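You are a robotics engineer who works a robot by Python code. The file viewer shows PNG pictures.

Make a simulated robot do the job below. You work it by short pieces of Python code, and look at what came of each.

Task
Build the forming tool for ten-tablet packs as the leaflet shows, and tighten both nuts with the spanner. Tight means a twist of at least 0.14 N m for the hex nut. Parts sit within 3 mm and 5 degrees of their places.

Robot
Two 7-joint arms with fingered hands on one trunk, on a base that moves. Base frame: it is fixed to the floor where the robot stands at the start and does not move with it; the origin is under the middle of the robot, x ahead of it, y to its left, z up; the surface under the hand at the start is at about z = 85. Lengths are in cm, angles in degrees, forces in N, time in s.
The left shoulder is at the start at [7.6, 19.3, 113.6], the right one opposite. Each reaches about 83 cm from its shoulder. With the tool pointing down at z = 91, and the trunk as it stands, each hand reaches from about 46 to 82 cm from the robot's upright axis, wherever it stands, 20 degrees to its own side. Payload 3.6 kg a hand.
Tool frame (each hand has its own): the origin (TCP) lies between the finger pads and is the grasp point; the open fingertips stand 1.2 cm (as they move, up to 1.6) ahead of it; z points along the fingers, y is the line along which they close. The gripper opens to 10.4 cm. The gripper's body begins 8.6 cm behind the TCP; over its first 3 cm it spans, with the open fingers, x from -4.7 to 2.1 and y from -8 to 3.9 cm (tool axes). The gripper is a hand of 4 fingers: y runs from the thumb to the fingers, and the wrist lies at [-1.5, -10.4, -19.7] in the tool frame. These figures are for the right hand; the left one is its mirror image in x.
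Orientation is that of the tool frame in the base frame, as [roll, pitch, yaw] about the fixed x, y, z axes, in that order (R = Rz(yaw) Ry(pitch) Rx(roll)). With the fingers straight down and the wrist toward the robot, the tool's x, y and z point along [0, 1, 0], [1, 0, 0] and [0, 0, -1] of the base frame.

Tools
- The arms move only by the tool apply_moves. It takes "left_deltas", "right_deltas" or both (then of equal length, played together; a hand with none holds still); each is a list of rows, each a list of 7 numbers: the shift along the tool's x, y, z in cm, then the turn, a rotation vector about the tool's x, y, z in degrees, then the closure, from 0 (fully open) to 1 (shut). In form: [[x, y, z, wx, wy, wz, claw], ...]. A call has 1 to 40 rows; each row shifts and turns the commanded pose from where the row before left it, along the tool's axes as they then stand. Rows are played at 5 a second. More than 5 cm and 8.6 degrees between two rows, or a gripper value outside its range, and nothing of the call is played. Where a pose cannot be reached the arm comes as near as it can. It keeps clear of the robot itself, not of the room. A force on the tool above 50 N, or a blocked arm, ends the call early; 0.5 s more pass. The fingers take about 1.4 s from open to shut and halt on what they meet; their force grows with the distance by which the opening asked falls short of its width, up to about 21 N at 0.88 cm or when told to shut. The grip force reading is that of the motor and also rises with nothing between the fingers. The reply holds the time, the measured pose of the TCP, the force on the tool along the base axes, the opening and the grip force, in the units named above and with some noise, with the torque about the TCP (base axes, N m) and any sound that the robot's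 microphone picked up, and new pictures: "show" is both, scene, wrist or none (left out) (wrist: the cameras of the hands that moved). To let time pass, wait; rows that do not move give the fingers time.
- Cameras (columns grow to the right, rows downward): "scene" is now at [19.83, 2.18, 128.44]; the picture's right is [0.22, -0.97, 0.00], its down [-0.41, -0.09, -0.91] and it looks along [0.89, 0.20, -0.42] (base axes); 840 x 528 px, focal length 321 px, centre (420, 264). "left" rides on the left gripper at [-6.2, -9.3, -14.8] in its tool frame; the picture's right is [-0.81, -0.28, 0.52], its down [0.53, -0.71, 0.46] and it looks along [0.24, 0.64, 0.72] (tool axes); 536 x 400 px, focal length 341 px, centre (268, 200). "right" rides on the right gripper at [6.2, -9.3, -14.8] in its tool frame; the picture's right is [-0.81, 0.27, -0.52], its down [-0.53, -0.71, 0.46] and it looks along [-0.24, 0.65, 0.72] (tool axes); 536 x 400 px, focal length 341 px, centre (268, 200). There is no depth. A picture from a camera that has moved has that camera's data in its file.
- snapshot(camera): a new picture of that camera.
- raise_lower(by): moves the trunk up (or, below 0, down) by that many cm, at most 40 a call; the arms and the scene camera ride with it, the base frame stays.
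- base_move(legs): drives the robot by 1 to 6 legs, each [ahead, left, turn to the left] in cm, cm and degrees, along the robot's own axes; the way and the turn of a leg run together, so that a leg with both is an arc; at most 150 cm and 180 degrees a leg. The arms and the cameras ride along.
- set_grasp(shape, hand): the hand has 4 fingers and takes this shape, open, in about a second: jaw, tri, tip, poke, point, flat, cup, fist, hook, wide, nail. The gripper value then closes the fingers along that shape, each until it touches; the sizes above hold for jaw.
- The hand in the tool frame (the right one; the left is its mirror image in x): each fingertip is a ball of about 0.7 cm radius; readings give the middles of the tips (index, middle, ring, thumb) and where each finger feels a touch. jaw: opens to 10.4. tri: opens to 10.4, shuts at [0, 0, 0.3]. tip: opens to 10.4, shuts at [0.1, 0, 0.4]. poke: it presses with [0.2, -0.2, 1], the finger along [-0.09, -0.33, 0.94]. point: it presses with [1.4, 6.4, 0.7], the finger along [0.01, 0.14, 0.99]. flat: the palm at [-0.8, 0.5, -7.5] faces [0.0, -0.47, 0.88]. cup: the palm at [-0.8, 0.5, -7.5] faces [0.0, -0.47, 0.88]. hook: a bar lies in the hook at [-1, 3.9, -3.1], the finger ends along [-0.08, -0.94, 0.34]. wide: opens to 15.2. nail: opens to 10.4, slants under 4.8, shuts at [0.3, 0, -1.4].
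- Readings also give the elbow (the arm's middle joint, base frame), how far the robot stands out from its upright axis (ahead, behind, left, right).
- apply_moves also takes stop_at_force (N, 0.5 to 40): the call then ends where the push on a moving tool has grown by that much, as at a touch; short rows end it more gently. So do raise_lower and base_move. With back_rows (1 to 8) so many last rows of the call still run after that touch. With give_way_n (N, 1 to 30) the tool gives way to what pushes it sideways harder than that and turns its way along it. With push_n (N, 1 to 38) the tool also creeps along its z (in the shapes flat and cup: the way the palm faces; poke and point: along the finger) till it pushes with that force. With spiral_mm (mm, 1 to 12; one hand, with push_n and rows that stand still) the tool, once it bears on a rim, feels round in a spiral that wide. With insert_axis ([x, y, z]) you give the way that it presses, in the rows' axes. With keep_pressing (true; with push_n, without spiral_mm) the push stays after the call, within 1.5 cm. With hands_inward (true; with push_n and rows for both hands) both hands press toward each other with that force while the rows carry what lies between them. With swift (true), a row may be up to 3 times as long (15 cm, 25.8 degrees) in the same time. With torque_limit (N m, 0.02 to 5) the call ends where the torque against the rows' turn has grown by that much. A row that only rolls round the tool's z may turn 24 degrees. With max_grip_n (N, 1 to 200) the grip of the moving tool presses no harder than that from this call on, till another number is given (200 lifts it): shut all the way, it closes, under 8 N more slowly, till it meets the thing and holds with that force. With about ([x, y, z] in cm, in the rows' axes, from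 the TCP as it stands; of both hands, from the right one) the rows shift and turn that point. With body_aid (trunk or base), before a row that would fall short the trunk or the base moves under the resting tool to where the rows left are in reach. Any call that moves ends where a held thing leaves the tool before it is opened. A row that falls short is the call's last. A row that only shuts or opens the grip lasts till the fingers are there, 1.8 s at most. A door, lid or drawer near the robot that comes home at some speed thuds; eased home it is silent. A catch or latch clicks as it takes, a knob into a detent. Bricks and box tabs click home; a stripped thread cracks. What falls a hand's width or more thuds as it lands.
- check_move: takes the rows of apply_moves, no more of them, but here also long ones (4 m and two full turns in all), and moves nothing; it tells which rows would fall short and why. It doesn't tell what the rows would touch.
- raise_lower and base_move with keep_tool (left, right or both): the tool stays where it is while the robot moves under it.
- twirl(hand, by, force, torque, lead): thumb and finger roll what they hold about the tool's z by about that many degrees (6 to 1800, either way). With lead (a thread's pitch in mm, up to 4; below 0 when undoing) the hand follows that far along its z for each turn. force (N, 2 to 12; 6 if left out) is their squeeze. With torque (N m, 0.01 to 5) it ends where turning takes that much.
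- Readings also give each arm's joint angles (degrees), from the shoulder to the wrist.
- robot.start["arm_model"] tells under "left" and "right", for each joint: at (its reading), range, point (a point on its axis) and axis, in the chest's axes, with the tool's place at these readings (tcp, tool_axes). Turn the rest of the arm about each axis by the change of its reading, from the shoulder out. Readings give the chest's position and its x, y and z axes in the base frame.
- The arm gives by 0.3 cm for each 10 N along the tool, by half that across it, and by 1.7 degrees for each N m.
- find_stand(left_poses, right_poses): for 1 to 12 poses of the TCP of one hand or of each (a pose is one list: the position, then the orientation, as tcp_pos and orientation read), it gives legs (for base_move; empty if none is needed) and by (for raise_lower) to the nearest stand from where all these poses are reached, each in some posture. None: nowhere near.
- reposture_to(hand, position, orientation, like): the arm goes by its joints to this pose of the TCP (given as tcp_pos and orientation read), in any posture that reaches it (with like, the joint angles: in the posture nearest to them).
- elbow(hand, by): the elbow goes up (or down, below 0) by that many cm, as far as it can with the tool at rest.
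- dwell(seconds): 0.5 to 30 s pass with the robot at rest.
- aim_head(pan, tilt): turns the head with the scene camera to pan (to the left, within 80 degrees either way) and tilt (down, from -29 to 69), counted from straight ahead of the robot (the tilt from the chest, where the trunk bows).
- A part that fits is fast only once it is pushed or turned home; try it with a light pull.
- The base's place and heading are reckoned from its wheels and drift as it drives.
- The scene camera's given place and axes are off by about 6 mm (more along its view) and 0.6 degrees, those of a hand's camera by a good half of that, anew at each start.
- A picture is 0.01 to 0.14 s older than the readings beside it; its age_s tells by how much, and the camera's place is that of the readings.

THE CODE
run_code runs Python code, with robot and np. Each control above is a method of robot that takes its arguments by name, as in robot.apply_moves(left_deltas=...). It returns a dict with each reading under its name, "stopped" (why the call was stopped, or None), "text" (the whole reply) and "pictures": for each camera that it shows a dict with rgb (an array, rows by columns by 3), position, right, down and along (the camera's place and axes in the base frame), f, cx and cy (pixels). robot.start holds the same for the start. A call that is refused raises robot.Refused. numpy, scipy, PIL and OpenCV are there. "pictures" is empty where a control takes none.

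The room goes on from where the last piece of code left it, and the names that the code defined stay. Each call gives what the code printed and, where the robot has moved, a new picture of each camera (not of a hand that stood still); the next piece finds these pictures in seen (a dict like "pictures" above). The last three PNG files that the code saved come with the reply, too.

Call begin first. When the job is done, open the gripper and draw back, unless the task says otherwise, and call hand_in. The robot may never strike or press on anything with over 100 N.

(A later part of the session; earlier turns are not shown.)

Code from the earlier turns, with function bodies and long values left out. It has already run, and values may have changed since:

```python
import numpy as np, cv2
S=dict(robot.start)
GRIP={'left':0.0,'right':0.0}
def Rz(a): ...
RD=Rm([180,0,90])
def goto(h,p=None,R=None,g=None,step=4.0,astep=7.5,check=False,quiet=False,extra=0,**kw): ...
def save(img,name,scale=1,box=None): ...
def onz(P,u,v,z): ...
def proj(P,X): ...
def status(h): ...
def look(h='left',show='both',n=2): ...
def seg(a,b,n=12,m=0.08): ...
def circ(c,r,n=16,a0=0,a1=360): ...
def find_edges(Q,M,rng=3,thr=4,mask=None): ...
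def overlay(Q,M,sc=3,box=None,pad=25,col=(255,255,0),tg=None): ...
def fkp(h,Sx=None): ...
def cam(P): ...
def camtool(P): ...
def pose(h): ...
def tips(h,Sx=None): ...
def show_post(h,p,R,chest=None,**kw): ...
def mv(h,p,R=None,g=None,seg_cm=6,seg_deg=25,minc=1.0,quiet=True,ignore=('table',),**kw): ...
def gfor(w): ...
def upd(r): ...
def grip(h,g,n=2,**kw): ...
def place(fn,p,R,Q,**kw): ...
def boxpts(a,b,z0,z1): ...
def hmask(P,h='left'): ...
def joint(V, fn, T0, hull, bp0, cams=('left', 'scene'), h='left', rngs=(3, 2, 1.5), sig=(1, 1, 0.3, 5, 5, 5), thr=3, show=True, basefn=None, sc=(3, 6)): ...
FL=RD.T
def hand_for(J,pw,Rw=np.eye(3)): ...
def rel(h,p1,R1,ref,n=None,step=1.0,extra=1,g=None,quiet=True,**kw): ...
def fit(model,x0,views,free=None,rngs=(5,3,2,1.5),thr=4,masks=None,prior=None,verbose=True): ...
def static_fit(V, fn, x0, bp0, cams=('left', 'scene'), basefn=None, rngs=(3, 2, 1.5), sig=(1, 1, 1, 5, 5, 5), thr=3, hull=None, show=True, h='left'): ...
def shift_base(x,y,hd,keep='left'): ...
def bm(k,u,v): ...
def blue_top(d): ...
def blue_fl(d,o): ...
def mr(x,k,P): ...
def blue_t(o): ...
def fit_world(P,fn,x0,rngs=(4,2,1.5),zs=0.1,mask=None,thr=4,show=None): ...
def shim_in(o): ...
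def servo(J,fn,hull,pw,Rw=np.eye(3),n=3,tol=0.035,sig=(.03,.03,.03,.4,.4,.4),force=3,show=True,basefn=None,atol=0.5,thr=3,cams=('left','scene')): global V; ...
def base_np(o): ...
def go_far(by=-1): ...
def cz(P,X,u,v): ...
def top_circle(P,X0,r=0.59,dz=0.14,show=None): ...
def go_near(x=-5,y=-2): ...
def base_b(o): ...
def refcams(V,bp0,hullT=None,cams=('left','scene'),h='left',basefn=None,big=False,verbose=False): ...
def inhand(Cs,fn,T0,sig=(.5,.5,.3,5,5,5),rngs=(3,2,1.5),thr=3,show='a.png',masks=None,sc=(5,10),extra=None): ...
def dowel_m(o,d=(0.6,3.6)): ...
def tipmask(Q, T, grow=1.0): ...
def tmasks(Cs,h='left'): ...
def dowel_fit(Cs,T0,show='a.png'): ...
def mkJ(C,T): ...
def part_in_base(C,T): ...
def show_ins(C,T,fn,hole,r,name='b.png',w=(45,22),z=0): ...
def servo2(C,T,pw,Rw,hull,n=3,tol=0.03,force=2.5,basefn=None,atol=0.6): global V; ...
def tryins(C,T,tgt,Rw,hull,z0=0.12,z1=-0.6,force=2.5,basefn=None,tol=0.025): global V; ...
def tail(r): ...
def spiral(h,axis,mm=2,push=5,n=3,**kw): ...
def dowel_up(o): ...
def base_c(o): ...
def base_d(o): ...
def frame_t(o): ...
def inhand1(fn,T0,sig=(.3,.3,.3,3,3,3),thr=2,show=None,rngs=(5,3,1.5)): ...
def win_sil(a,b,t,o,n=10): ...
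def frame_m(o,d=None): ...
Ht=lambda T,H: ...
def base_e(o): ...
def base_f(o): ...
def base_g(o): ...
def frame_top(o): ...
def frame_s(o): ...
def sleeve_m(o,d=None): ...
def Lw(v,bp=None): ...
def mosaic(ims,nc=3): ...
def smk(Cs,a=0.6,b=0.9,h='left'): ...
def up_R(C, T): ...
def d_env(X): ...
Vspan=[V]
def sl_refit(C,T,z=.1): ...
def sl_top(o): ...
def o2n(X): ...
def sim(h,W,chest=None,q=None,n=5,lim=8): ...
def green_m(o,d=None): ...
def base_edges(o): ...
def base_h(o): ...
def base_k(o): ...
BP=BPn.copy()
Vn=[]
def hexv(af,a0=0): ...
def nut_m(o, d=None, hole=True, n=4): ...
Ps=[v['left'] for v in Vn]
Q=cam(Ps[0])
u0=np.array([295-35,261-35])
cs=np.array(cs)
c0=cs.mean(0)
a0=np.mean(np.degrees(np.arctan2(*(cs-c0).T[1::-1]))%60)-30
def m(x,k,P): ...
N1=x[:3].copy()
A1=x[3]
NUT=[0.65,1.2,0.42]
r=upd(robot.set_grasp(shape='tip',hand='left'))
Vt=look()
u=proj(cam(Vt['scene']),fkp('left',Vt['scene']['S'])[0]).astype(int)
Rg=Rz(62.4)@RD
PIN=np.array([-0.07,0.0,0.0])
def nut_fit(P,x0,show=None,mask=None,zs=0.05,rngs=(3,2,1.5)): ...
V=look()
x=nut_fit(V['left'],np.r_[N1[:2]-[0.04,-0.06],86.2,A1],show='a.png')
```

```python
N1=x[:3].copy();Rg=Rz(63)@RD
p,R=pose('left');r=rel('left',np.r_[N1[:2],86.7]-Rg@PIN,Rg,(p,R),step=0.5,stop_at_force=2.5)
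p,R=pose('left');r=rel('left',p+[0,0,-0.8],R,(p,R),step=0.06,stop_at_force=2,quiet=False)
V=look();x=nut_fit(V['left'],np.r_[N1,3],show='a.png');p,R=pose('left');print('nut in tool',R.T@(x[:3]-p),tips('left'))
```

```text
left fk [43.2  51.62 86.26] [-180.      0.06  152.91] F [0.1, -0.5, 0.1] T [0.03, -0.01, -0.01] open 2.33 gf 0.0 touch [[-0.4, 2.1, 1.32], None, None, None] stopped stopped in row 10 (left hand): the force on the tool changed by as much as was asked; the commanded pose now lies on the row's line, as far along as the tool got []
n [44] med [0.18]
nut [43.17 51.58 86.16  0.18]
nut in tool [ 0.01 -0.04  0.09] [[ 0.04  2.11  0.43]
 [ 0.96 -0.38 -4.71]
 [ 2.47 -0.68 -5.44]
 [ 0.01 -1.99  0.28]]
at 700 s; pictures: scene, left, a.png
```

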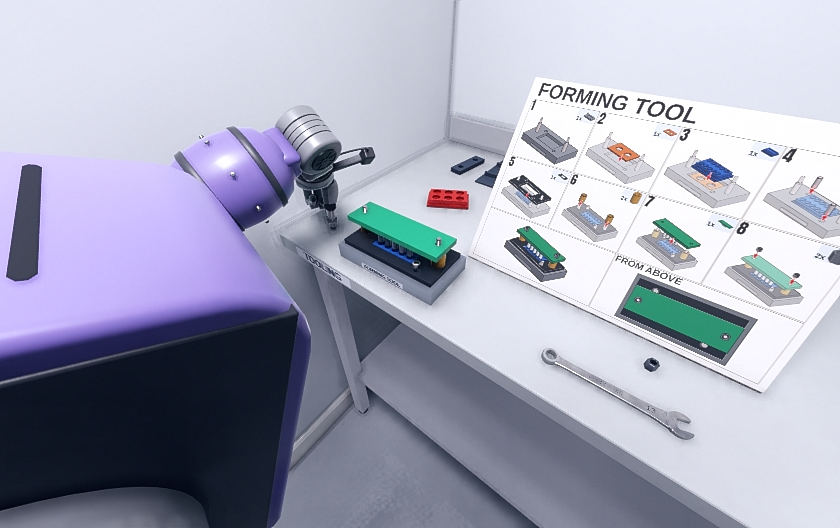

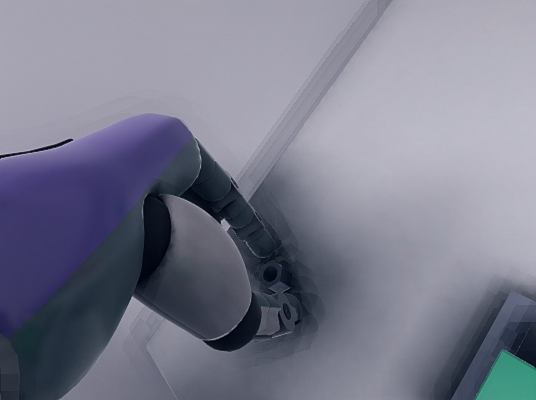

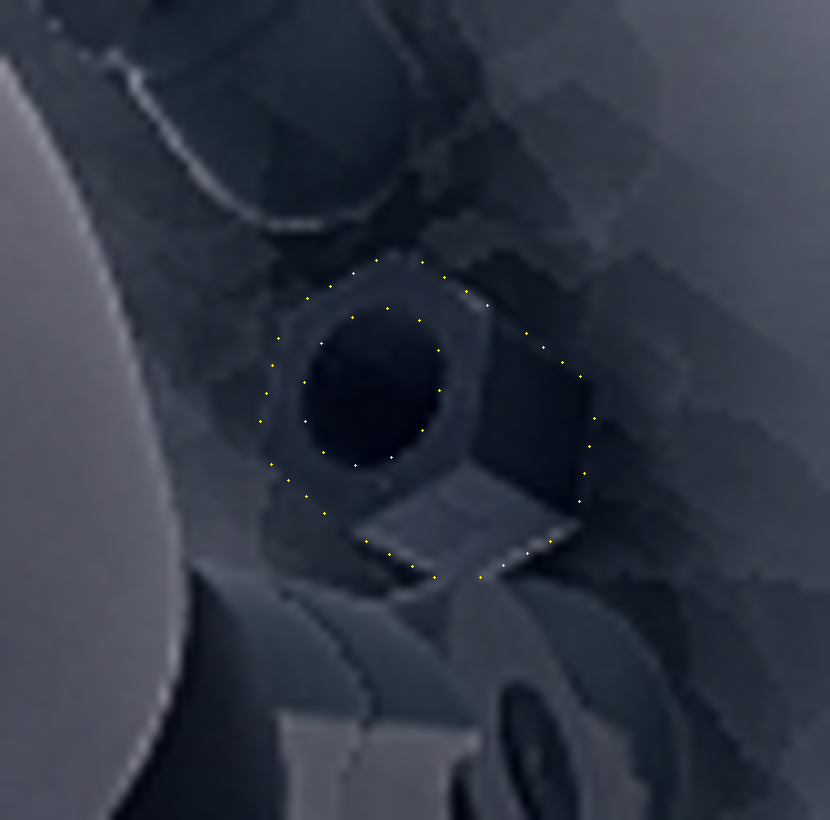

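```python
grip('left',1.0,n=3,max_grip_n=5)
p,R=pose('left');r=rel('left',p+[0,0,2.4],R,(p,R),step=0.5,quiet=False)
V=look();P=V['left'];C1=dict(Qt=[camtool(P)],Ps=[P]);print(tips('left'))
T=inhand([C1],nut_m,(np.array([-0.02,-0.02,0.1]),FL),sig=(.15,.15,.1,4,4,4),thr=2,rngs=(3,2,1.5),sc=(12,6),masks=smk([C1],0.85),show='b.png')
```

```text
left fk [43.21 51.64 86.32] [179.96   0.08 152.86] F [0.1, -0.2, 0.2] T [0.0, -0.04, 0.0] open 0.6 gf 5.4 touch [[-0.09, 0.72, 0.49], None, None, [-0.03, -0.59, 0.27]] stopped None []
left fk [43.12 51.62 88.61] [-179.91   -0.01  152.88] F [-0.1, 0.0, -0.5] T [-0.01, -0.01, -0.01] open 0.56 gf 4.7 touch [[-0.14, 0.69, 0.42], None, None, [0.03, -0.6, 0.41]] stopped None []
[[-0.15  1.27  0.53]
 [ 0.85 -0.25 -5.63]
 [ 2.44 -0.44 -6.38]
 [-0.01 -1.13  0.33]]
n [18] med [0.15]
in hand [-0.03 -0.01  0.11] rot [-1.8   2.7  -0.21] extra [] sd [0.04 0.05 0.08 1.88 1.3  2.25]
at 703 s; pictures: scene, left, b.png
```

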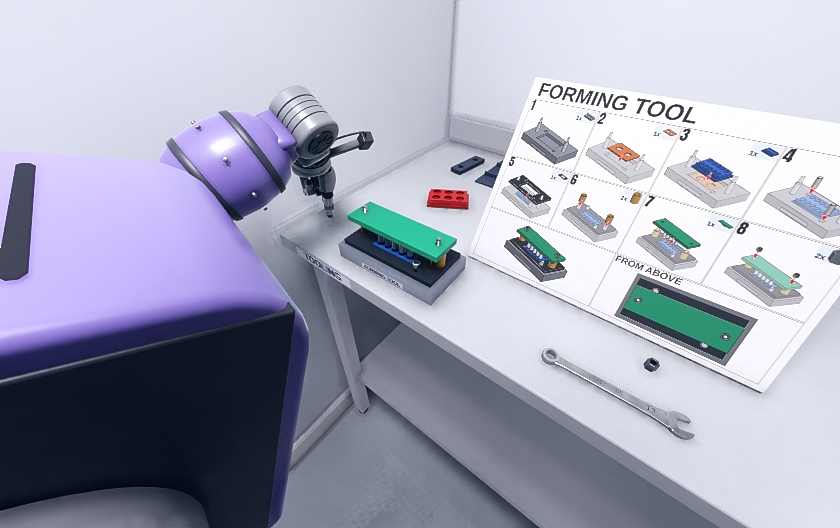

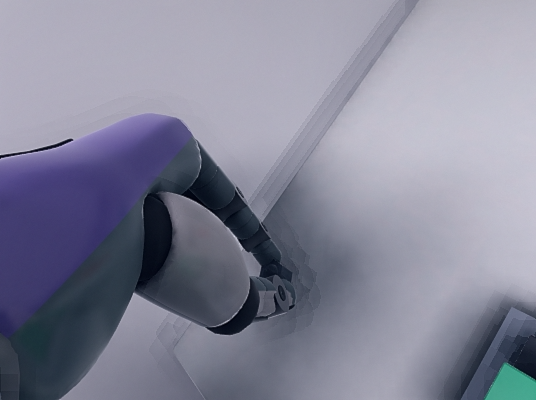

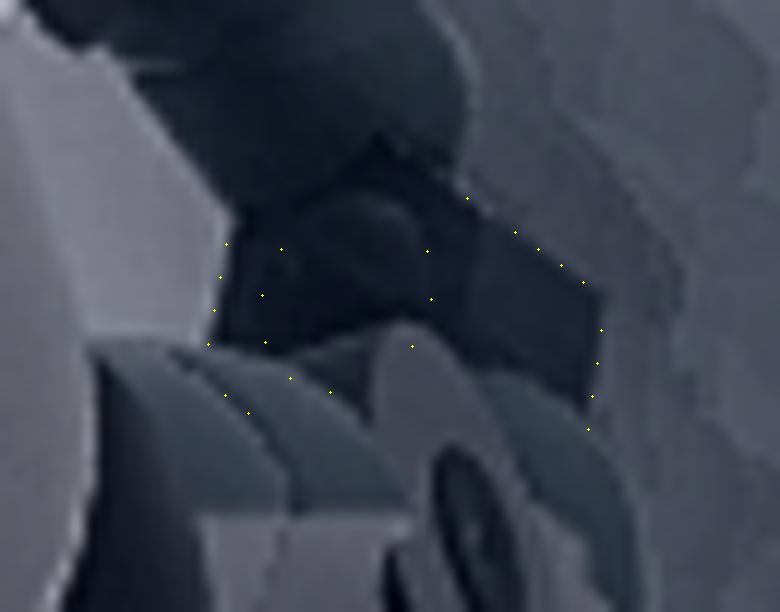

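```python
mv('left',[43,50,97],Rg,minc=3,step=2)
H_n=boxpts(.8,.8,-1.2,0);Cs=[]
for yw in(30,-10,-35):
    R=Rz(yw)@RD;ok=mv('left',Lw([0,7.6,7.7])-R@T[0],R,step=2,astep=6,minc=2)
    if not ok:break
    V=look();C=refcams(V,BP,H_n@T[1].T+T[0],verbose=True);print(C['bp']);Cs.append(C)
T=inhand(Cs,nut_m,T,sig=(.1,.1,.1,4,4,4),thr=2,rngs=(2,1.5),sc=(8,16),masks=smk(Cs,0.85,0.85))
print(part_in_base(C,T)[0],T[1][:,2])
ims=[]
for C_ in Cs:
    for Q in C_['Qt']:
        u=proj(Q,[0,0,0.8]).astype(int);w=30 if Q['cam']=='left' else 15
        ims.append(overlay(Q,place(nut_m,T[0],T[1],Q),300//w,(u[0]-w,u[1]-w,u[0]+w,u[1]+w)))
save(mosaic([ims[i] for i in(0,2,4,1,3,5) if i<len(ims)],3),'a.png')
```

```text
n [51, 173] med [0.24 0.11]
[43.32 32.25 88.01  3.9 ]
n [141, 184] med [0.14 0.09]
[43.27 32.24 88.07  3.46]
n [183, 186] med [0.11 0.09]
[43.24 32.24 88.05  3.36]
n [18, 6, 18, 21, 18, 28] med [0.33 0.17 0.21 0.4  0.31 0.34]
in hand [-0.01  0.    0.1 ] rot [ 3.09 -3.34 -0.85] extra [] sd [0.01 0.02 0.02 0.99 0.68 1.4 ]
[0.06 7.52 7.65] [ 0.01  0.02 -1.  ]
at 713 s; pictures: scene, left, a.png
```

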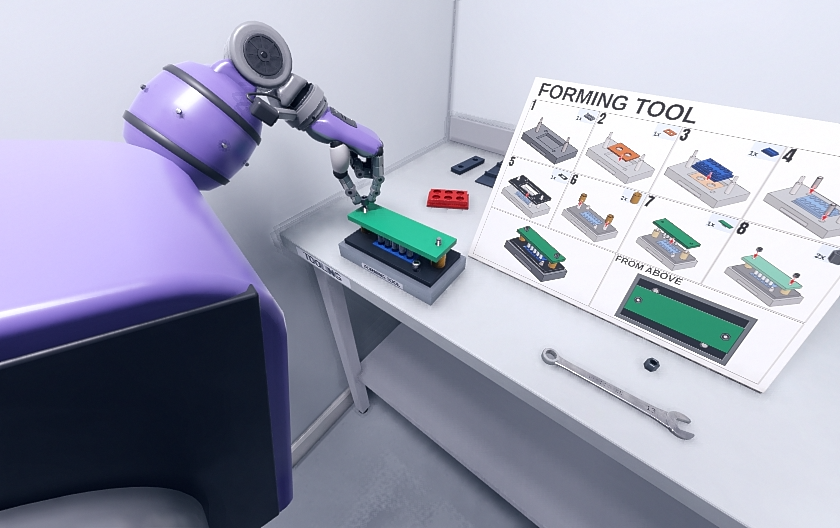

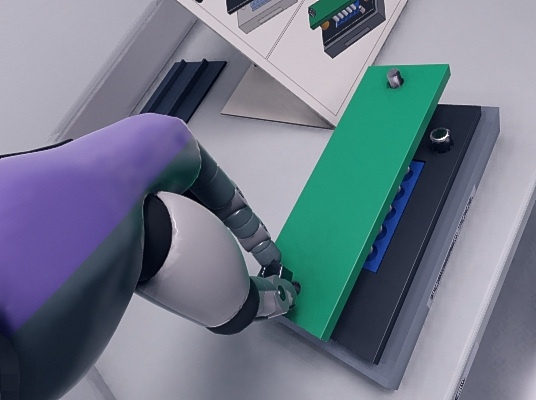

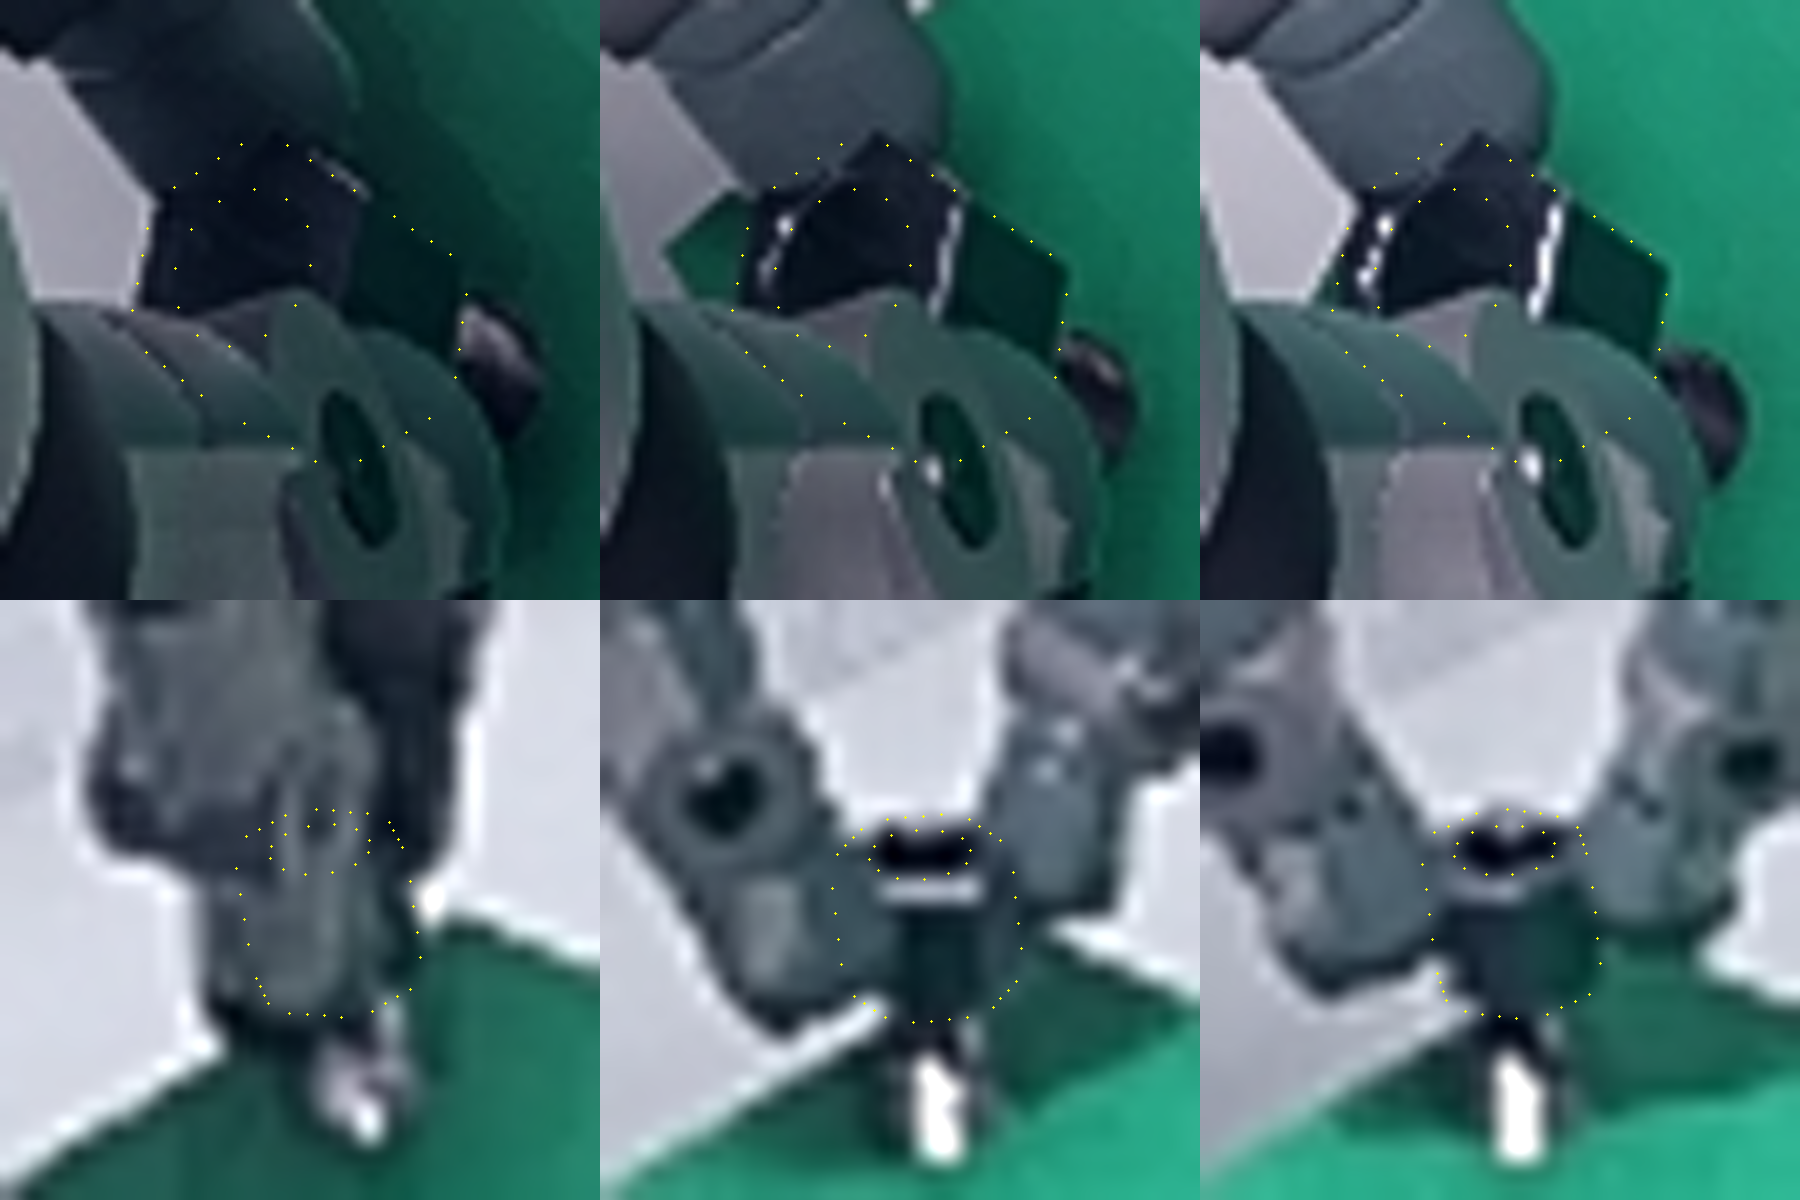

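```python
T=(np.array([-0.02,0.01,0.1]),FL);hull=H_n@T[1].T+T[0]
tgt=np.array([0,7.6,5.7+1.2]);Rw=Rz(-38)
def nutview(C,T,name='a.png'):
    ims=[]
    for Q in C['Qt']:
        u=proj(Q,[0,0,1.0]).astype(int);w=36 if Q['cam']=='left' else 18
        ims.append(overlay(Q,place(nut_m,T[0],T[1],Q),360//w,(u[0]-w,u[1]-w,u[0]+w,u[1]+w)))
    save(mosaic(ims,3),name)
C=servo2(C,T,tgt+[0,0,0.2],Rw,hull,n=4,tol=0.025)
r=rel('left',*hand_for(mkJ(C,T),tgt+[0,0,-0.6],Rw),C['hand'],step=0.05,stop_at_force=2,quiet=False);print(tail(r))
V=look();C=refcams(V,C['bp'],hull);print(part_in_base(C,T)[0]-tgt);nutview(C,T)
```

```text
err [-0.02 -0.    0.  ] [-0.14  0.3  -0.2 ] base [43.24 32.25 88.06  3.38]
left fk [42.82 39.81 94.74] [-179.89    0.11   55.52] F [0.6, -1.0, 1.0] T [-0.01, 0.0, 0.0] open 0.69 gf 4.7 touch [[-0.12, 0.65, 0.38], None, None, [0.07, -0.73, 0.33]] stopped stopped in row 13 (left hand): the force on the tool changed by as much as was asked; the commanded pose now lies on the row's line, as far along as the tool got []
["stopped in row 13 (left hand): the force on the tool changed by as much as was asked; the commanded pose now lies on the row's line, as far along as the tool got"]
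[ 0.01 -0.   -0.3 ]
at 718 s; pictures: scene, left, a.png
```

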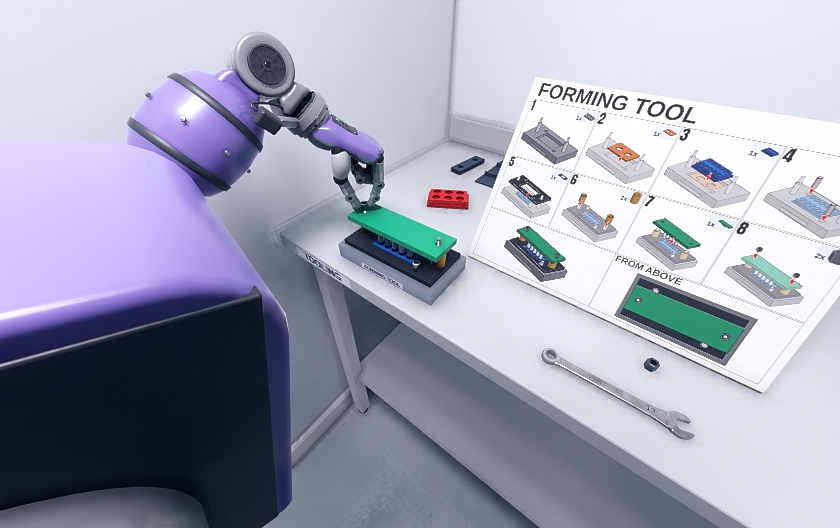

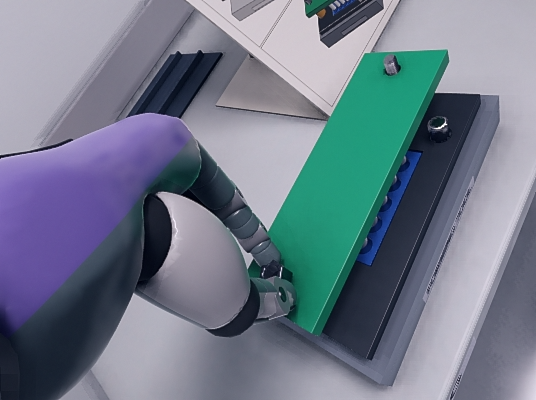

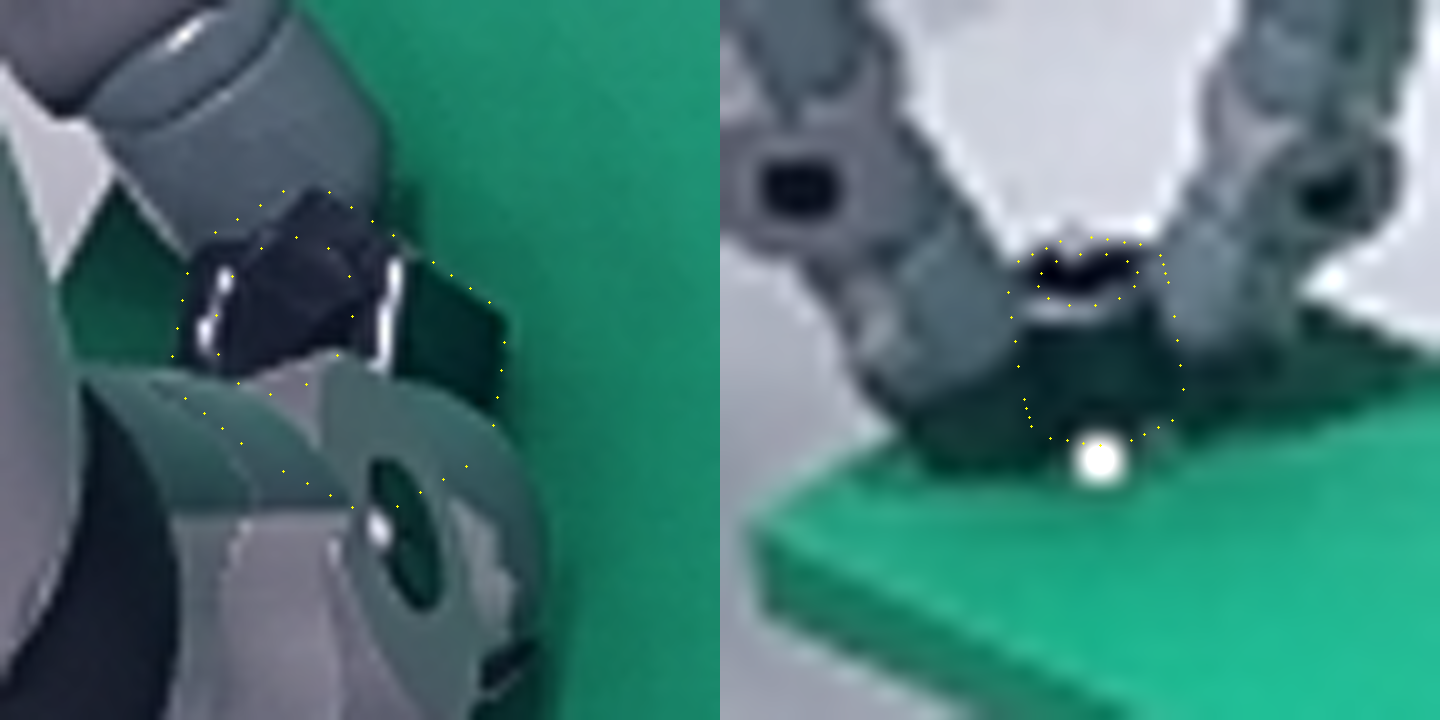

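```python
r=upd(robot.twirl(hand='left',by=360,force=5,lead=1.25,torque=0.05));print(r['text'])
GRIP['left']=gfor(S['left_opening'])
V={c:dict(robot.snapshot(camera=c)['pictures'][c]) for c in('left','scene')}
for c in V: V[c]['S']=dict(S);V[c]['cam']=c
C=refcams(V,C['bp'],hull);print(part_in_base(C,T)[0]-tgt);nutview(C,T)
```

```text
time: 740.0
left_tcp_pos: [42.75, 39.89, 94.64]
left_orientation: [-179.8, 0.0, 55.5]
left_force: [0.1, -0.1, -0.3]
left_ft_torque: [0.03, -0.02, 0.0]
left_opening: 1.44
left_grip_force: 0.0
left_shape: tip
left_fingertips: [[0.02, 1.51, 0.39], [0.85, -0.15, -4.93], [2.49, -0.6, -5.72], [-0.11, -1.69, 0.35]]
left_joint angles: [16.7, 66.0, 45.6, 100.8, 88.2, -88.6, -27.3]
left_elbow: [9.82, 45.09, 100.31]
right_tcp_pos: [15.01, -48.71, 108.01]
right_orientation: [179.8, -0.2, 59.9]
right_force: [0.3, -0.8, -0.2]
right_ft_torque: [-0.02, 0.0, -0.03]
right_opening: 10.37
right_grip_force: 0.1
right_shape: jaw
right_fingertips: [[0.54, 5.84, 0.23], [-1.11, 5.91, 0.35], [-2.81, 5.91, -0.06], [0.06, -5.88, 0.16]]
right_joint angles: [144.8, 114.5, -64.1, 134.1, -87.4, 100.9, -143.6]
right_elbow: [-16.16, -48.99, 108.59]
trunk travel left (down, up): [-34.6, 19.0]
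robot x, y, heading: [-5.75, -1.27, -9.6]
stands out: [45.6, 27.4, 61.4, 55.5]
chest position: [0.71, -2.56, 112.48]
chest axes: [[0.8373, -0.1439, -0.5275], [0.1694, 0.9855, 0.0], [0.5199, -0.0894, 0.8496]]
head pan, tilt: [50.0, 41.9]
fingers rolled: 358.0
strokes: 11
[ 0.01  0.   -0.47]
at 740 s; pictures: scene, left, a.png
```

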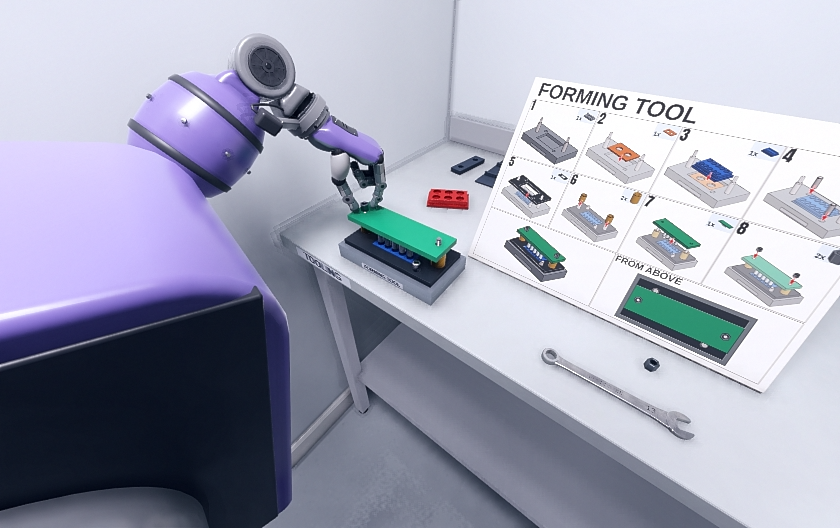

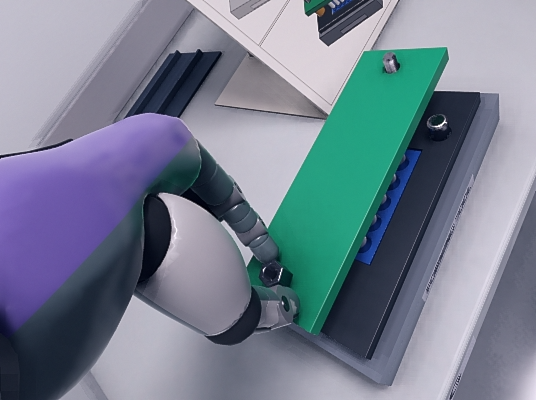

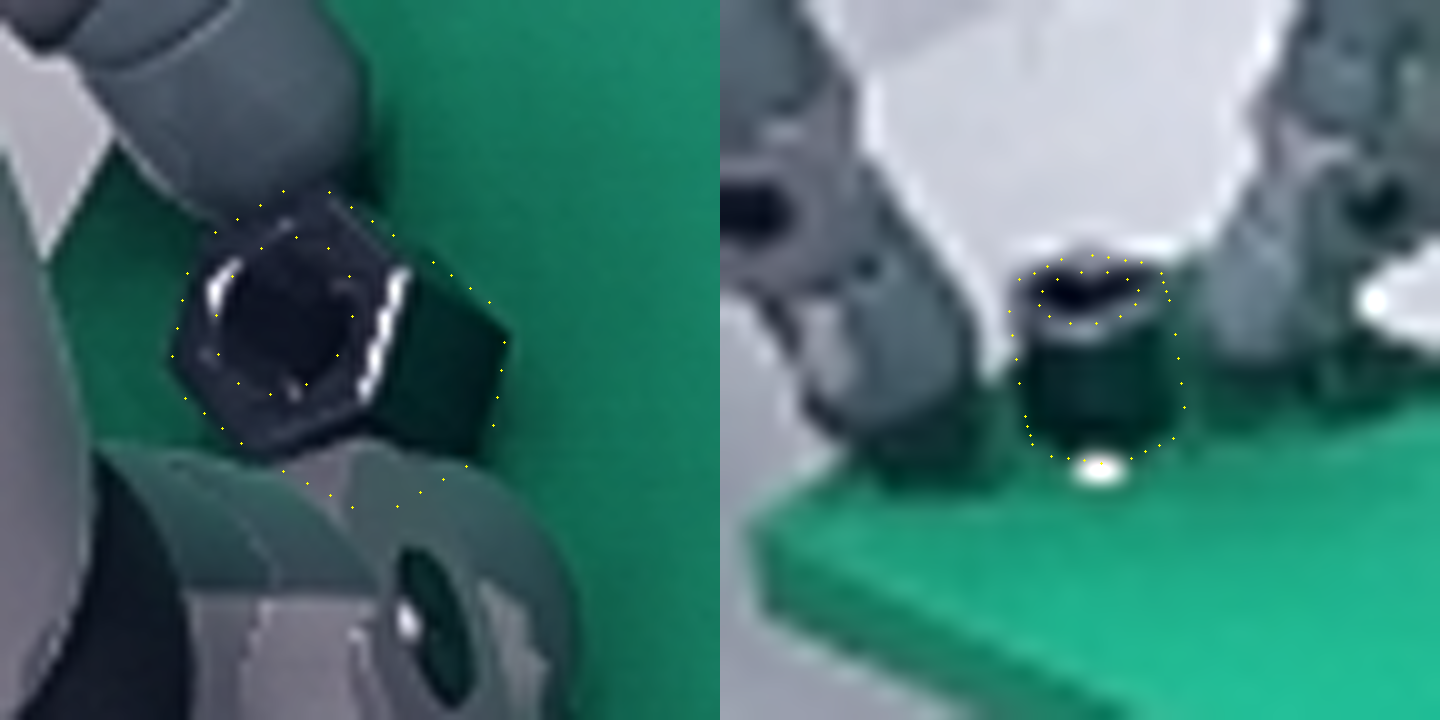

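```python
def snapV(cams=('left','scene')):
    V={}
    for c in cams:
        r=robot.snapshot(camera=c)
        try: upd(r)
        except Exception as e: pass
        V[c]=dict(r['pictures'][c]);V[c]['S']=dict(S);V[c]['cam']=c
    return V
def nut_on(C,s,z0,a0=None,show='a.png',h='left',grow=0.85):
    # nut fixed on the stud axis: fit height and heading
    p,R=C['hand'];mk=smk([C],grow,grow,h);best=None
    def Tof(x): return R.T@(C['bp'][:3]+C['Rb']@np.array([x[2],s*7.6+x[3],x[0]])-p),R.T@C['Rb']@Rz(x[1])
    m=lambda x,k,P:(C['Qt'][k],place(nut_m,*Tof(x),C['Qt'][k]))
    for a in(np.arange(0,60,12)+1 if a0 is None else [a0]):
        x=fit(m,[z0,a,0,0],C['Ps'],masks=mk,rngs=(3,2,1.5),thr=2,prior=lambda x:0.4*x[2:]/0.03,verbose=False);sc=0
        for k in range(len(mk)):
            Q,M=m(x,k,None);tg,n,ok=find_edges(Q,M,1.5,3,mk[k]);e=((proj(Q,M[:,:3])-tg)*n).sum(1)[ok];sc+=np.exp(-(e/0.5)**2).sum()
        if best is None or sc>best[0]:best=(sc,x)
    x=best[1];print('nut top z %.2f heading %.1f off'%(x[0],x[1]%60),x[2:],'score %.0f'%best[0],'in tool',Tof(x)[0])
    if show:
        ims=[]
        for k in range(len(mk)):
            Q,M=m(x,k,None);u=proj(Q,Tof(x)[0]).astype(int);w=36 if Q['cam']!='scene' else 18
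            ims.append(overlay(Q,M,360//w,(max(0,u[0]-w),max(0,u[1]-w),u[0]+w,u[1]+w)))
        save(mosaic(ims,3),show)
    return x
x=nut_on(C,1,6.45,show=None)
r=upd(robot.twirl(hand='left',by=720,force=5,lead=1.25,torque=0.05));print([l for l in r['text'].split('\n') if not l.startswith(('right','chest','trunk','robot','stands','head'))])
GRIP['left']=gfor(S['left_opening'])
V=snapV();C=refcams(V,C['bp'],hull);x=nut_on(C,1,6.25)
```

```text
nut top z 6.46 heading 12.7 off [-0.02  0.02] score 44 in tool [-0.02 -0.02  0.07]
['time: 827.6', 'left_tcp_pos: [43.05, 39.9, 95.25]', 'left_orientation: [-179.9, 0.3, 75.4]', 'left_force: [-0.5, 0.6, -0.7]', 'left_ft_torque: [0.0, -0.01, 0.01]', 'left_opening: 2.9', 'left_grip_force: 0.1', 'left_shape: tip', 'left_fingertips: [[-0.03, 2.27, 0.47], [0.77, -0.27, -4.74], [2.52, -0.68, -5.48], [-0.04, -2.36, 0.27]]', 'left_joint angles: [15.5, 63.1, 48.3, 109.6, 75.6, -88.2, -5.0]', 'left_elbow: [9.09, 44.57, 99.19]', 'fingers rolled: 713.0', 'strokes: 20', 'stopped: the twist at the wrist rose to the torque asked for']
nut top z 6.17 heading 6.5 off [-0.01  0.01] score 56 in tool [-0.07 -0.17  1.02]
at 828 s; pictures: scene, left, a.png
```

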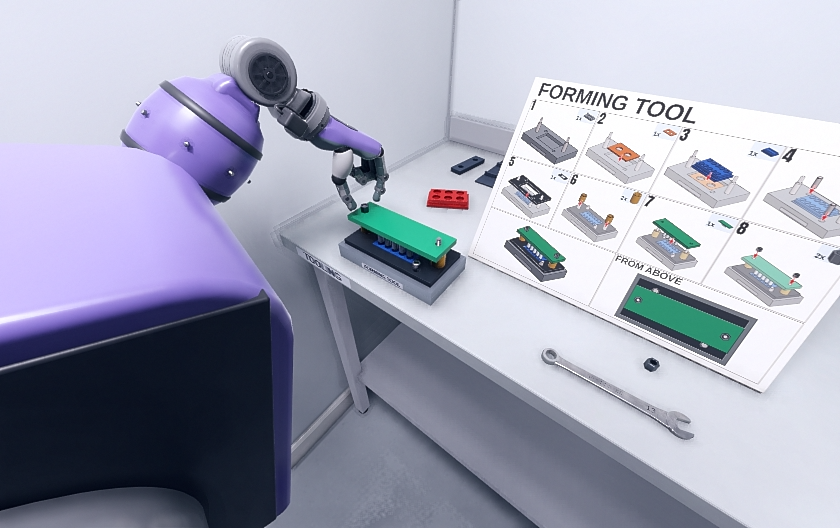

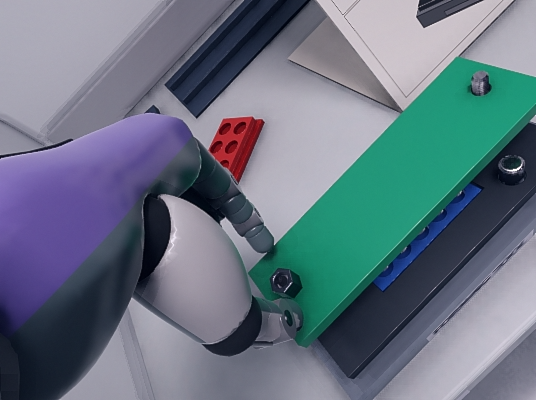

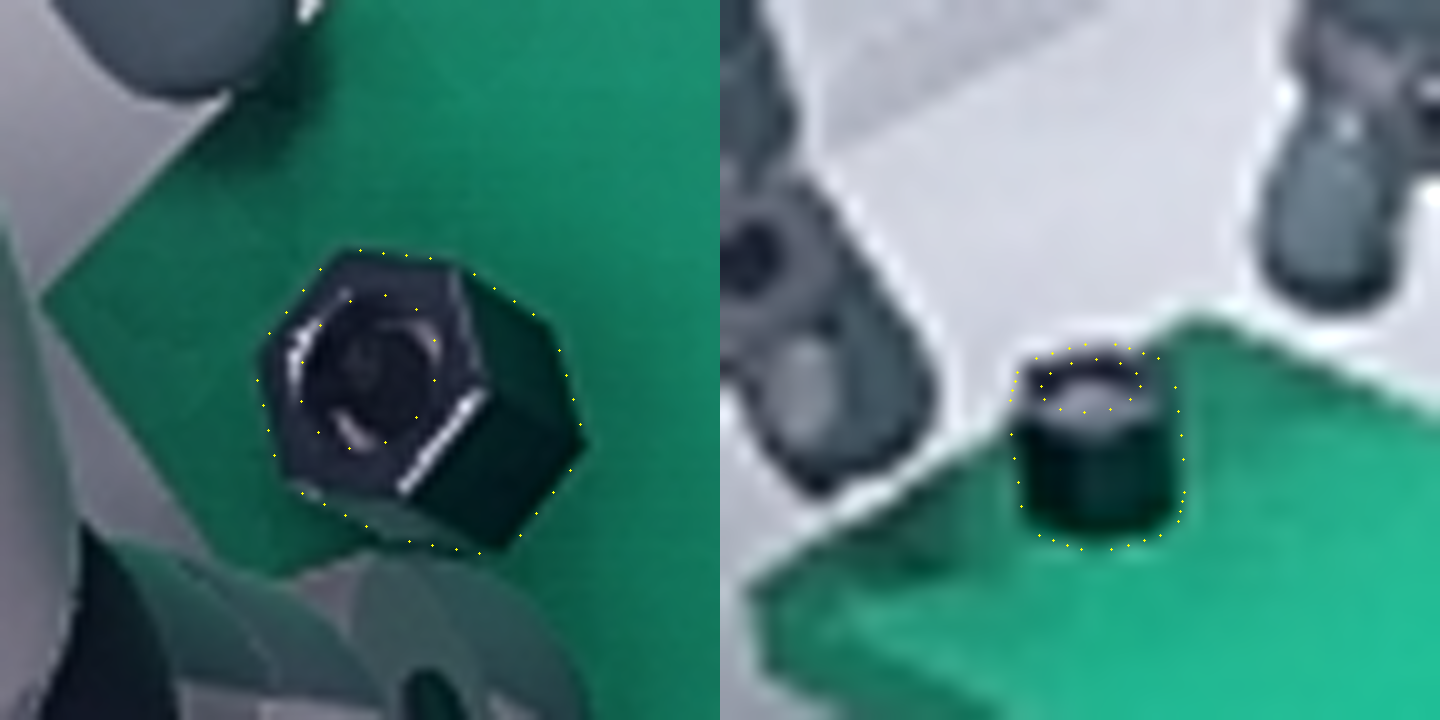

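```python
NA={1:x[1]%60}
p,R=pose('left');rel('left',p+[0,0,3.5],R,(p,R),step=0.8,stop_at_force=4)
grip('left',gfor(2.5),n=3)
N2=onz(cam(V['scene']),652,361,86.2);print(N2)
sim('left',[([44,20,98.5],Rz(-15)@RD),([47,-6,92],Rz(-30)@RD),(N2,Rz(-30)@RD)])
mv('left',[44,20,98.5],Rz(-15)@RD)
mv('left',[47,-6,91],Rz(-30)@RD);status('left')
V=look();Vspan.append(V);u=proj(cam(V['left']),N2).astype(int);print(u);save(V['left'],'a.png',10,(u[0]-35,u[1]-35,u[0]+35,u[1]+35))
```

```text
left fk [42.98 39.85 98.64] [-179.99    0.16   75.41] F [-0.6, -0.4, -0.1] T [0.02, -0.02, 0.02] open 2.53 gf 0.0 touch None stopped None []
[48.82 -6.26 86.2 ]
[44.  20.  98.5] [ 19. 100.  23. 130.  79. -63.  44.] err 0.0 jm 14 {'lwall': (7.2, 'elbow')}
[47. -6. 92.] [-21. 153.  45. 117.  66. -39.  82.] err 0.0 jm -6 {'leaf': (6.7, 'hand3'), 'table': (5.8, 'tip')}
[48.8 -6.3 86.2] [-31. 155.  45. 111.  56. -38.  87.] err 0.0 jm -8 {'leaf': (2.3, 'hand3'), 'table': (0.0, 'tip')}
  q [-37.9, 144.5, 64.8, 116.6, 61.8, -54.9, 73.4] elbow [33.38, 27.34, 119.65] {'leaf': (6.2, 'tip'), 'lwall': (26.8, 'elbow'), 'bwall': (45.2, 'hand3'), 'table': (4.9, 'tip')}
[290 277]
at 839 s; pictures: scene, left, a.png
```

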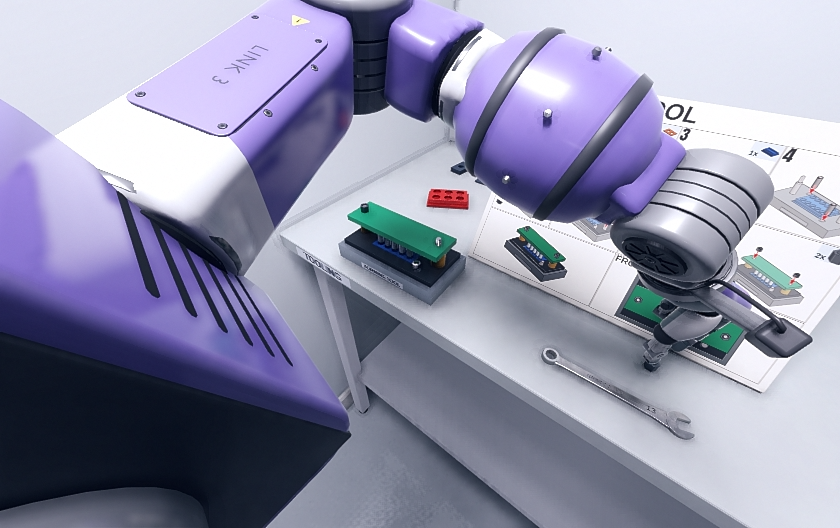

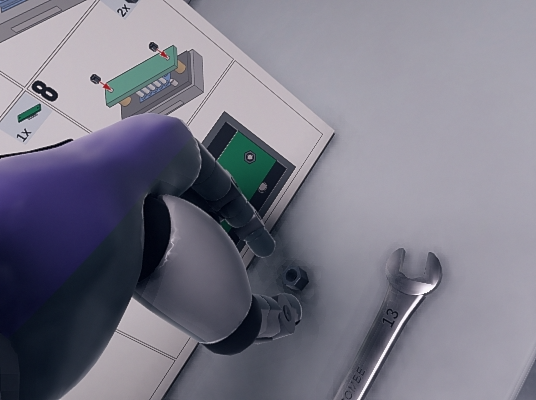

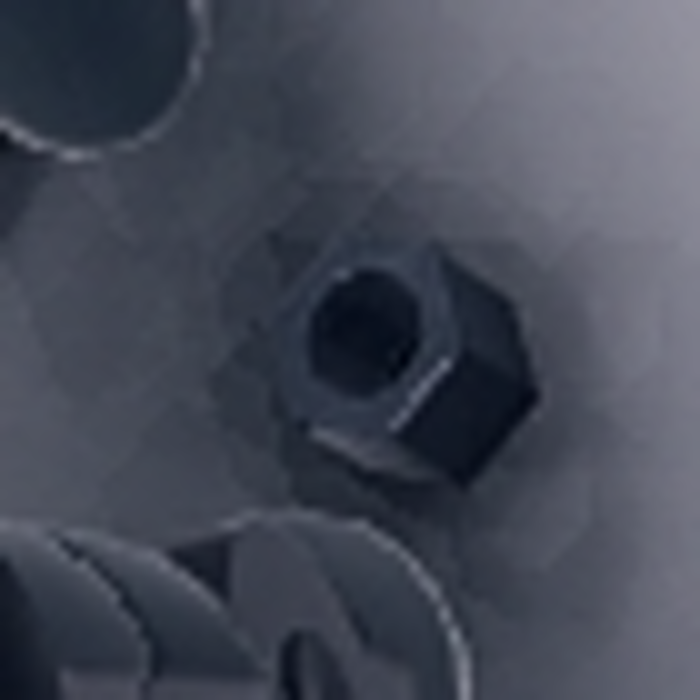

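```python
Q=cam(V['left']);u0=u-35
cs=np.array([onz(Q,*(u0+(np.array(c)+0.5)/10-0.5),86.2) for c in((432,245),(455,350),(392,432))]);c0=onz(Q,*(u0+(np.array((366,331))+0.5)/10-0.5),86.2);an=np.degrees(np.arctan2(*(cs-c0).T[1::-1]))%60;print(c0,np.linalg.norm(cs-c0,axis=1),an)
x=nut_fit(V['left'],np.r_[c0,np.median(an)-30],show='a.png');N2=x[:3].copy();A2=x[3]%60
for yw in(A2-60,A2-120,A2):
    print(yw);r=goto('left',np.r_[N2[:2],86.25],Rz(yw)@RD,check=True);show_post('left',np.r_[N2[:2],86.25],Rz(yw)@RD,sw=range(0,61,15))
```

```text
[48.92 -6.45 86.2 ] [0.72 0.69 0.73] [25.19 20.07 23.91]
n [43] med [0.16]
nut [48.93 -6.42 86.21 -3.46]
-3.4640164870279833
left hand would fall short: row 4 (row 4: joint 1, 2 at its end (1 is at the shoulder); short by 1.3 cm and 7.0 degrees; another posture of the arm reaches the last pose; with body_aid the robot looks for a place from which the rows are in reach)
left fingertips at the last pose, as now bent (base frame): [[50.9, -6.4, 85.8], [48.6, -5.5, 90.9], [48.4, -3.8, 91.7], [46.8, -6.2, 85.9]]
0 [-64. 150.  87. 110.  46. -85.  90.] jm -3 E [ 36.  24. 108.] {'leaf': (2.0, 'tip'), 'table': (0.1, 'tip')}
15 [-51. 152.  71. 110.  53. -75.  98.] jm -5 E [ 36.  23. 114.] {'leaf': (2.0, 'tip'), 'table': (0.1, 'tip')}
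30 [-39. 157.  57. 110.  58. -65. 106.] jm -10 E [ 36.  21. 120.] {'leaf': (2.0, 'tip'), 'table': (0.1, 'tip')}
45 [-29. 165.  44. 110.  62. -54. 113.] jm -18 E [ 34.  18. 124.] {'leaf': (2.0, 'tip'), 'table': (0.1, 'tip')}
60 [-22. 174.  34. 110.  65. -42. 121.] jm -27 E [ 32.  13. 128.] {'leaf': (2.0, 'tip'), 'table': (0.1, 'tip')}
-63.46401648702798
every row is in reach
left fingertips at the last pose, as now bent (base frame): [[49.8, -8.1, 85.8], [49.4, -5.6, 90.9], [50.8, -4.6, 91.7], [48.0, -4.4, 85.9]]
0 [-65. 139.  89. 102.  78. -49.  11.] jm 1 E [ 34.  30. 108.] {'leaf': (2.7, 'hand3'), 'table': (0.1, 'tip')}
15 [-50. 141.  70. 102.  85. -37.  13.] jm 6 E [ 34.  29. 114.] {'leaf': (2.7, 'hand3'), 'table': (0.1, 'tip')}
30 [-38. 147.  52. 102.  93. -25.  14.] jm 0 E [ 34.  27. 119.] {'leaf': (2.7, 'hand3'), 'table': (0.1, 'tip')}
45 [-29. 155.  38. 102. 109. -13.   7.] jm -8 E [ 34.  23. 124.] {'leaf': (2.7, 'hand3'), 'table': (0.1, 'tip')}
60 [-23. 164.  26. 102. 179.  -5. -55.] jm -17 E [ 33.  19. 127.] {'leaf': (2.7, 'hand3'), 'table': (0.1, 'tip')}
56.53598351297202
left hand would fall short: row 4, 5, 6, 7, 8, 9, 10, 11, 12 (row 4: joint 2 at its end (1 is at the shoulder); short by 0.4 cm and 7.0 degrees; another posture of the arm reaches the last pose; with body_aid the robot looks for a place from which the rows are in reach)
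left fingertips at the last pose, as now bent (base frame): [[50.0, -4.6, 85.9], [48.0, -6.2, 91.0], [46.4, -5.5, 91.8], [47.7, -8.1, 86.0]]
0 [ -63.  169.   87.   87.   61. -114.  138.] jm -22 E [ 37.  14. 109.] {'leaf': (2.8, 'tip'), 'table': (0.1, 'tip')}
15 [ -53.  170.   74.   87.   73. -104.  142.] jm -23 E [ 37.  13. 113.] {'leaf': (2.8, 'tip'), 'table': (0.1, 'tip')}
30 [-44. 174.  61.  87.  84. -94. 144.] jm -27 E [ 36.  12. 118.] {'leaf': (2.8, 'tip'), 'table': (0.1, 'tip')}
45 [-36. 180.  49.  87.  95. -83. 144.] jm -33 E [ 34.   9. 121.] {'leaf': (2.8, 'tip'), 'table': (0.1, 'tip')}
60 [ -29. -173.   39.   87.  106.  -73.  142.] jm -150 E [ 32.   6. 124.] {'leaf': (2.8, 'tip'), 'table': (0.1, 'tip')}
at 839 s; pictures: scene, a.png
```

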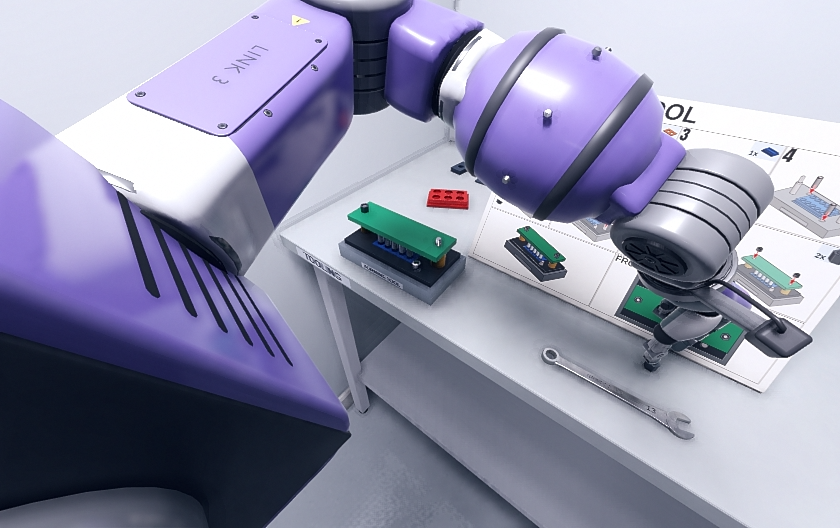

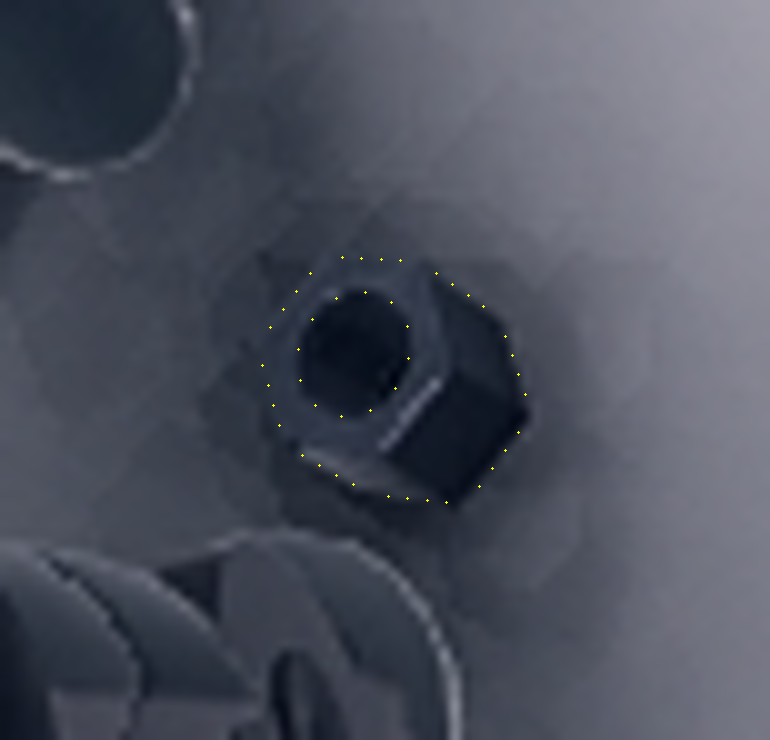

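```python
Rg=Rz(-64.5)@RD;PIN=np.array([-0.04,0,0])
ok=mv('left',np.r_[N2[:2],88.3]-Rg@PIN,Rg,minc=1.5,step=1.5,stop_at_force=4);status('left')
V=look();Vspan.append(V);x=nut_fit(V['left'],np.r_[N2,-4]);N2=x[:3].copy()
p,R=pose('left');r=rel('left',np.r_[N2[:2],86.7]-Rg@PIN,Rg,(p,R),step=0.5,stop_at_force=2.5)
p,R=pose('left');r=rel('left',p+[0,0,-0.8],R,(p,R),step=0.06,stop_at_force=2,quiet=False)
V=look();x=nut_fit(V['left'],np.r_[N2,-4],show='a.png');p,R=pose('left');print('nut in tool',R.T@(x[:3]-p),tips('left'))
```

```text
q [-42.7, 142.3, 63.1, 102.5, 92.8, -33.6, 9.6] elbow [34.05, 28.87, 117.03] {'leaf': (3.7, 'hand3'), 'lwall': (25.8, 'elbow'), 'bwall': (43.8, 'hand3'), 'table': (2.1, 'tip')}
n [36] med [0.15]
nut [48.82 -6.48 86.17 -6.09]
left fk [48.72 -6.54 86.24] [-179.74   -0.02   25.4 ] F [-0.3, 0.5, 1.0] T [-0.02, -0.02, -0.06] open 2.62 gf 0.0 touch [[-0.37, 2.08, 1.21], None, None, None] stopped stopped in row 11 (left hand): the force on the tool changed by as much as was asked; the commanded pose now lies on the row's line, as far along as the tool got []
n [40] med [0.2]
nut [48.81 -6.5  86.14 -6.99]
nut in tool [0.01 0.02 0.18] [[ 0.01  1.93  0.44]
 [ 0.86 -0.39 -4.69]
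 [ 2.48 -0.69 -5.52]
 [-0.02 -2.06  0.3 ]]
at 846 s; pictures: scene, left, a.png
```

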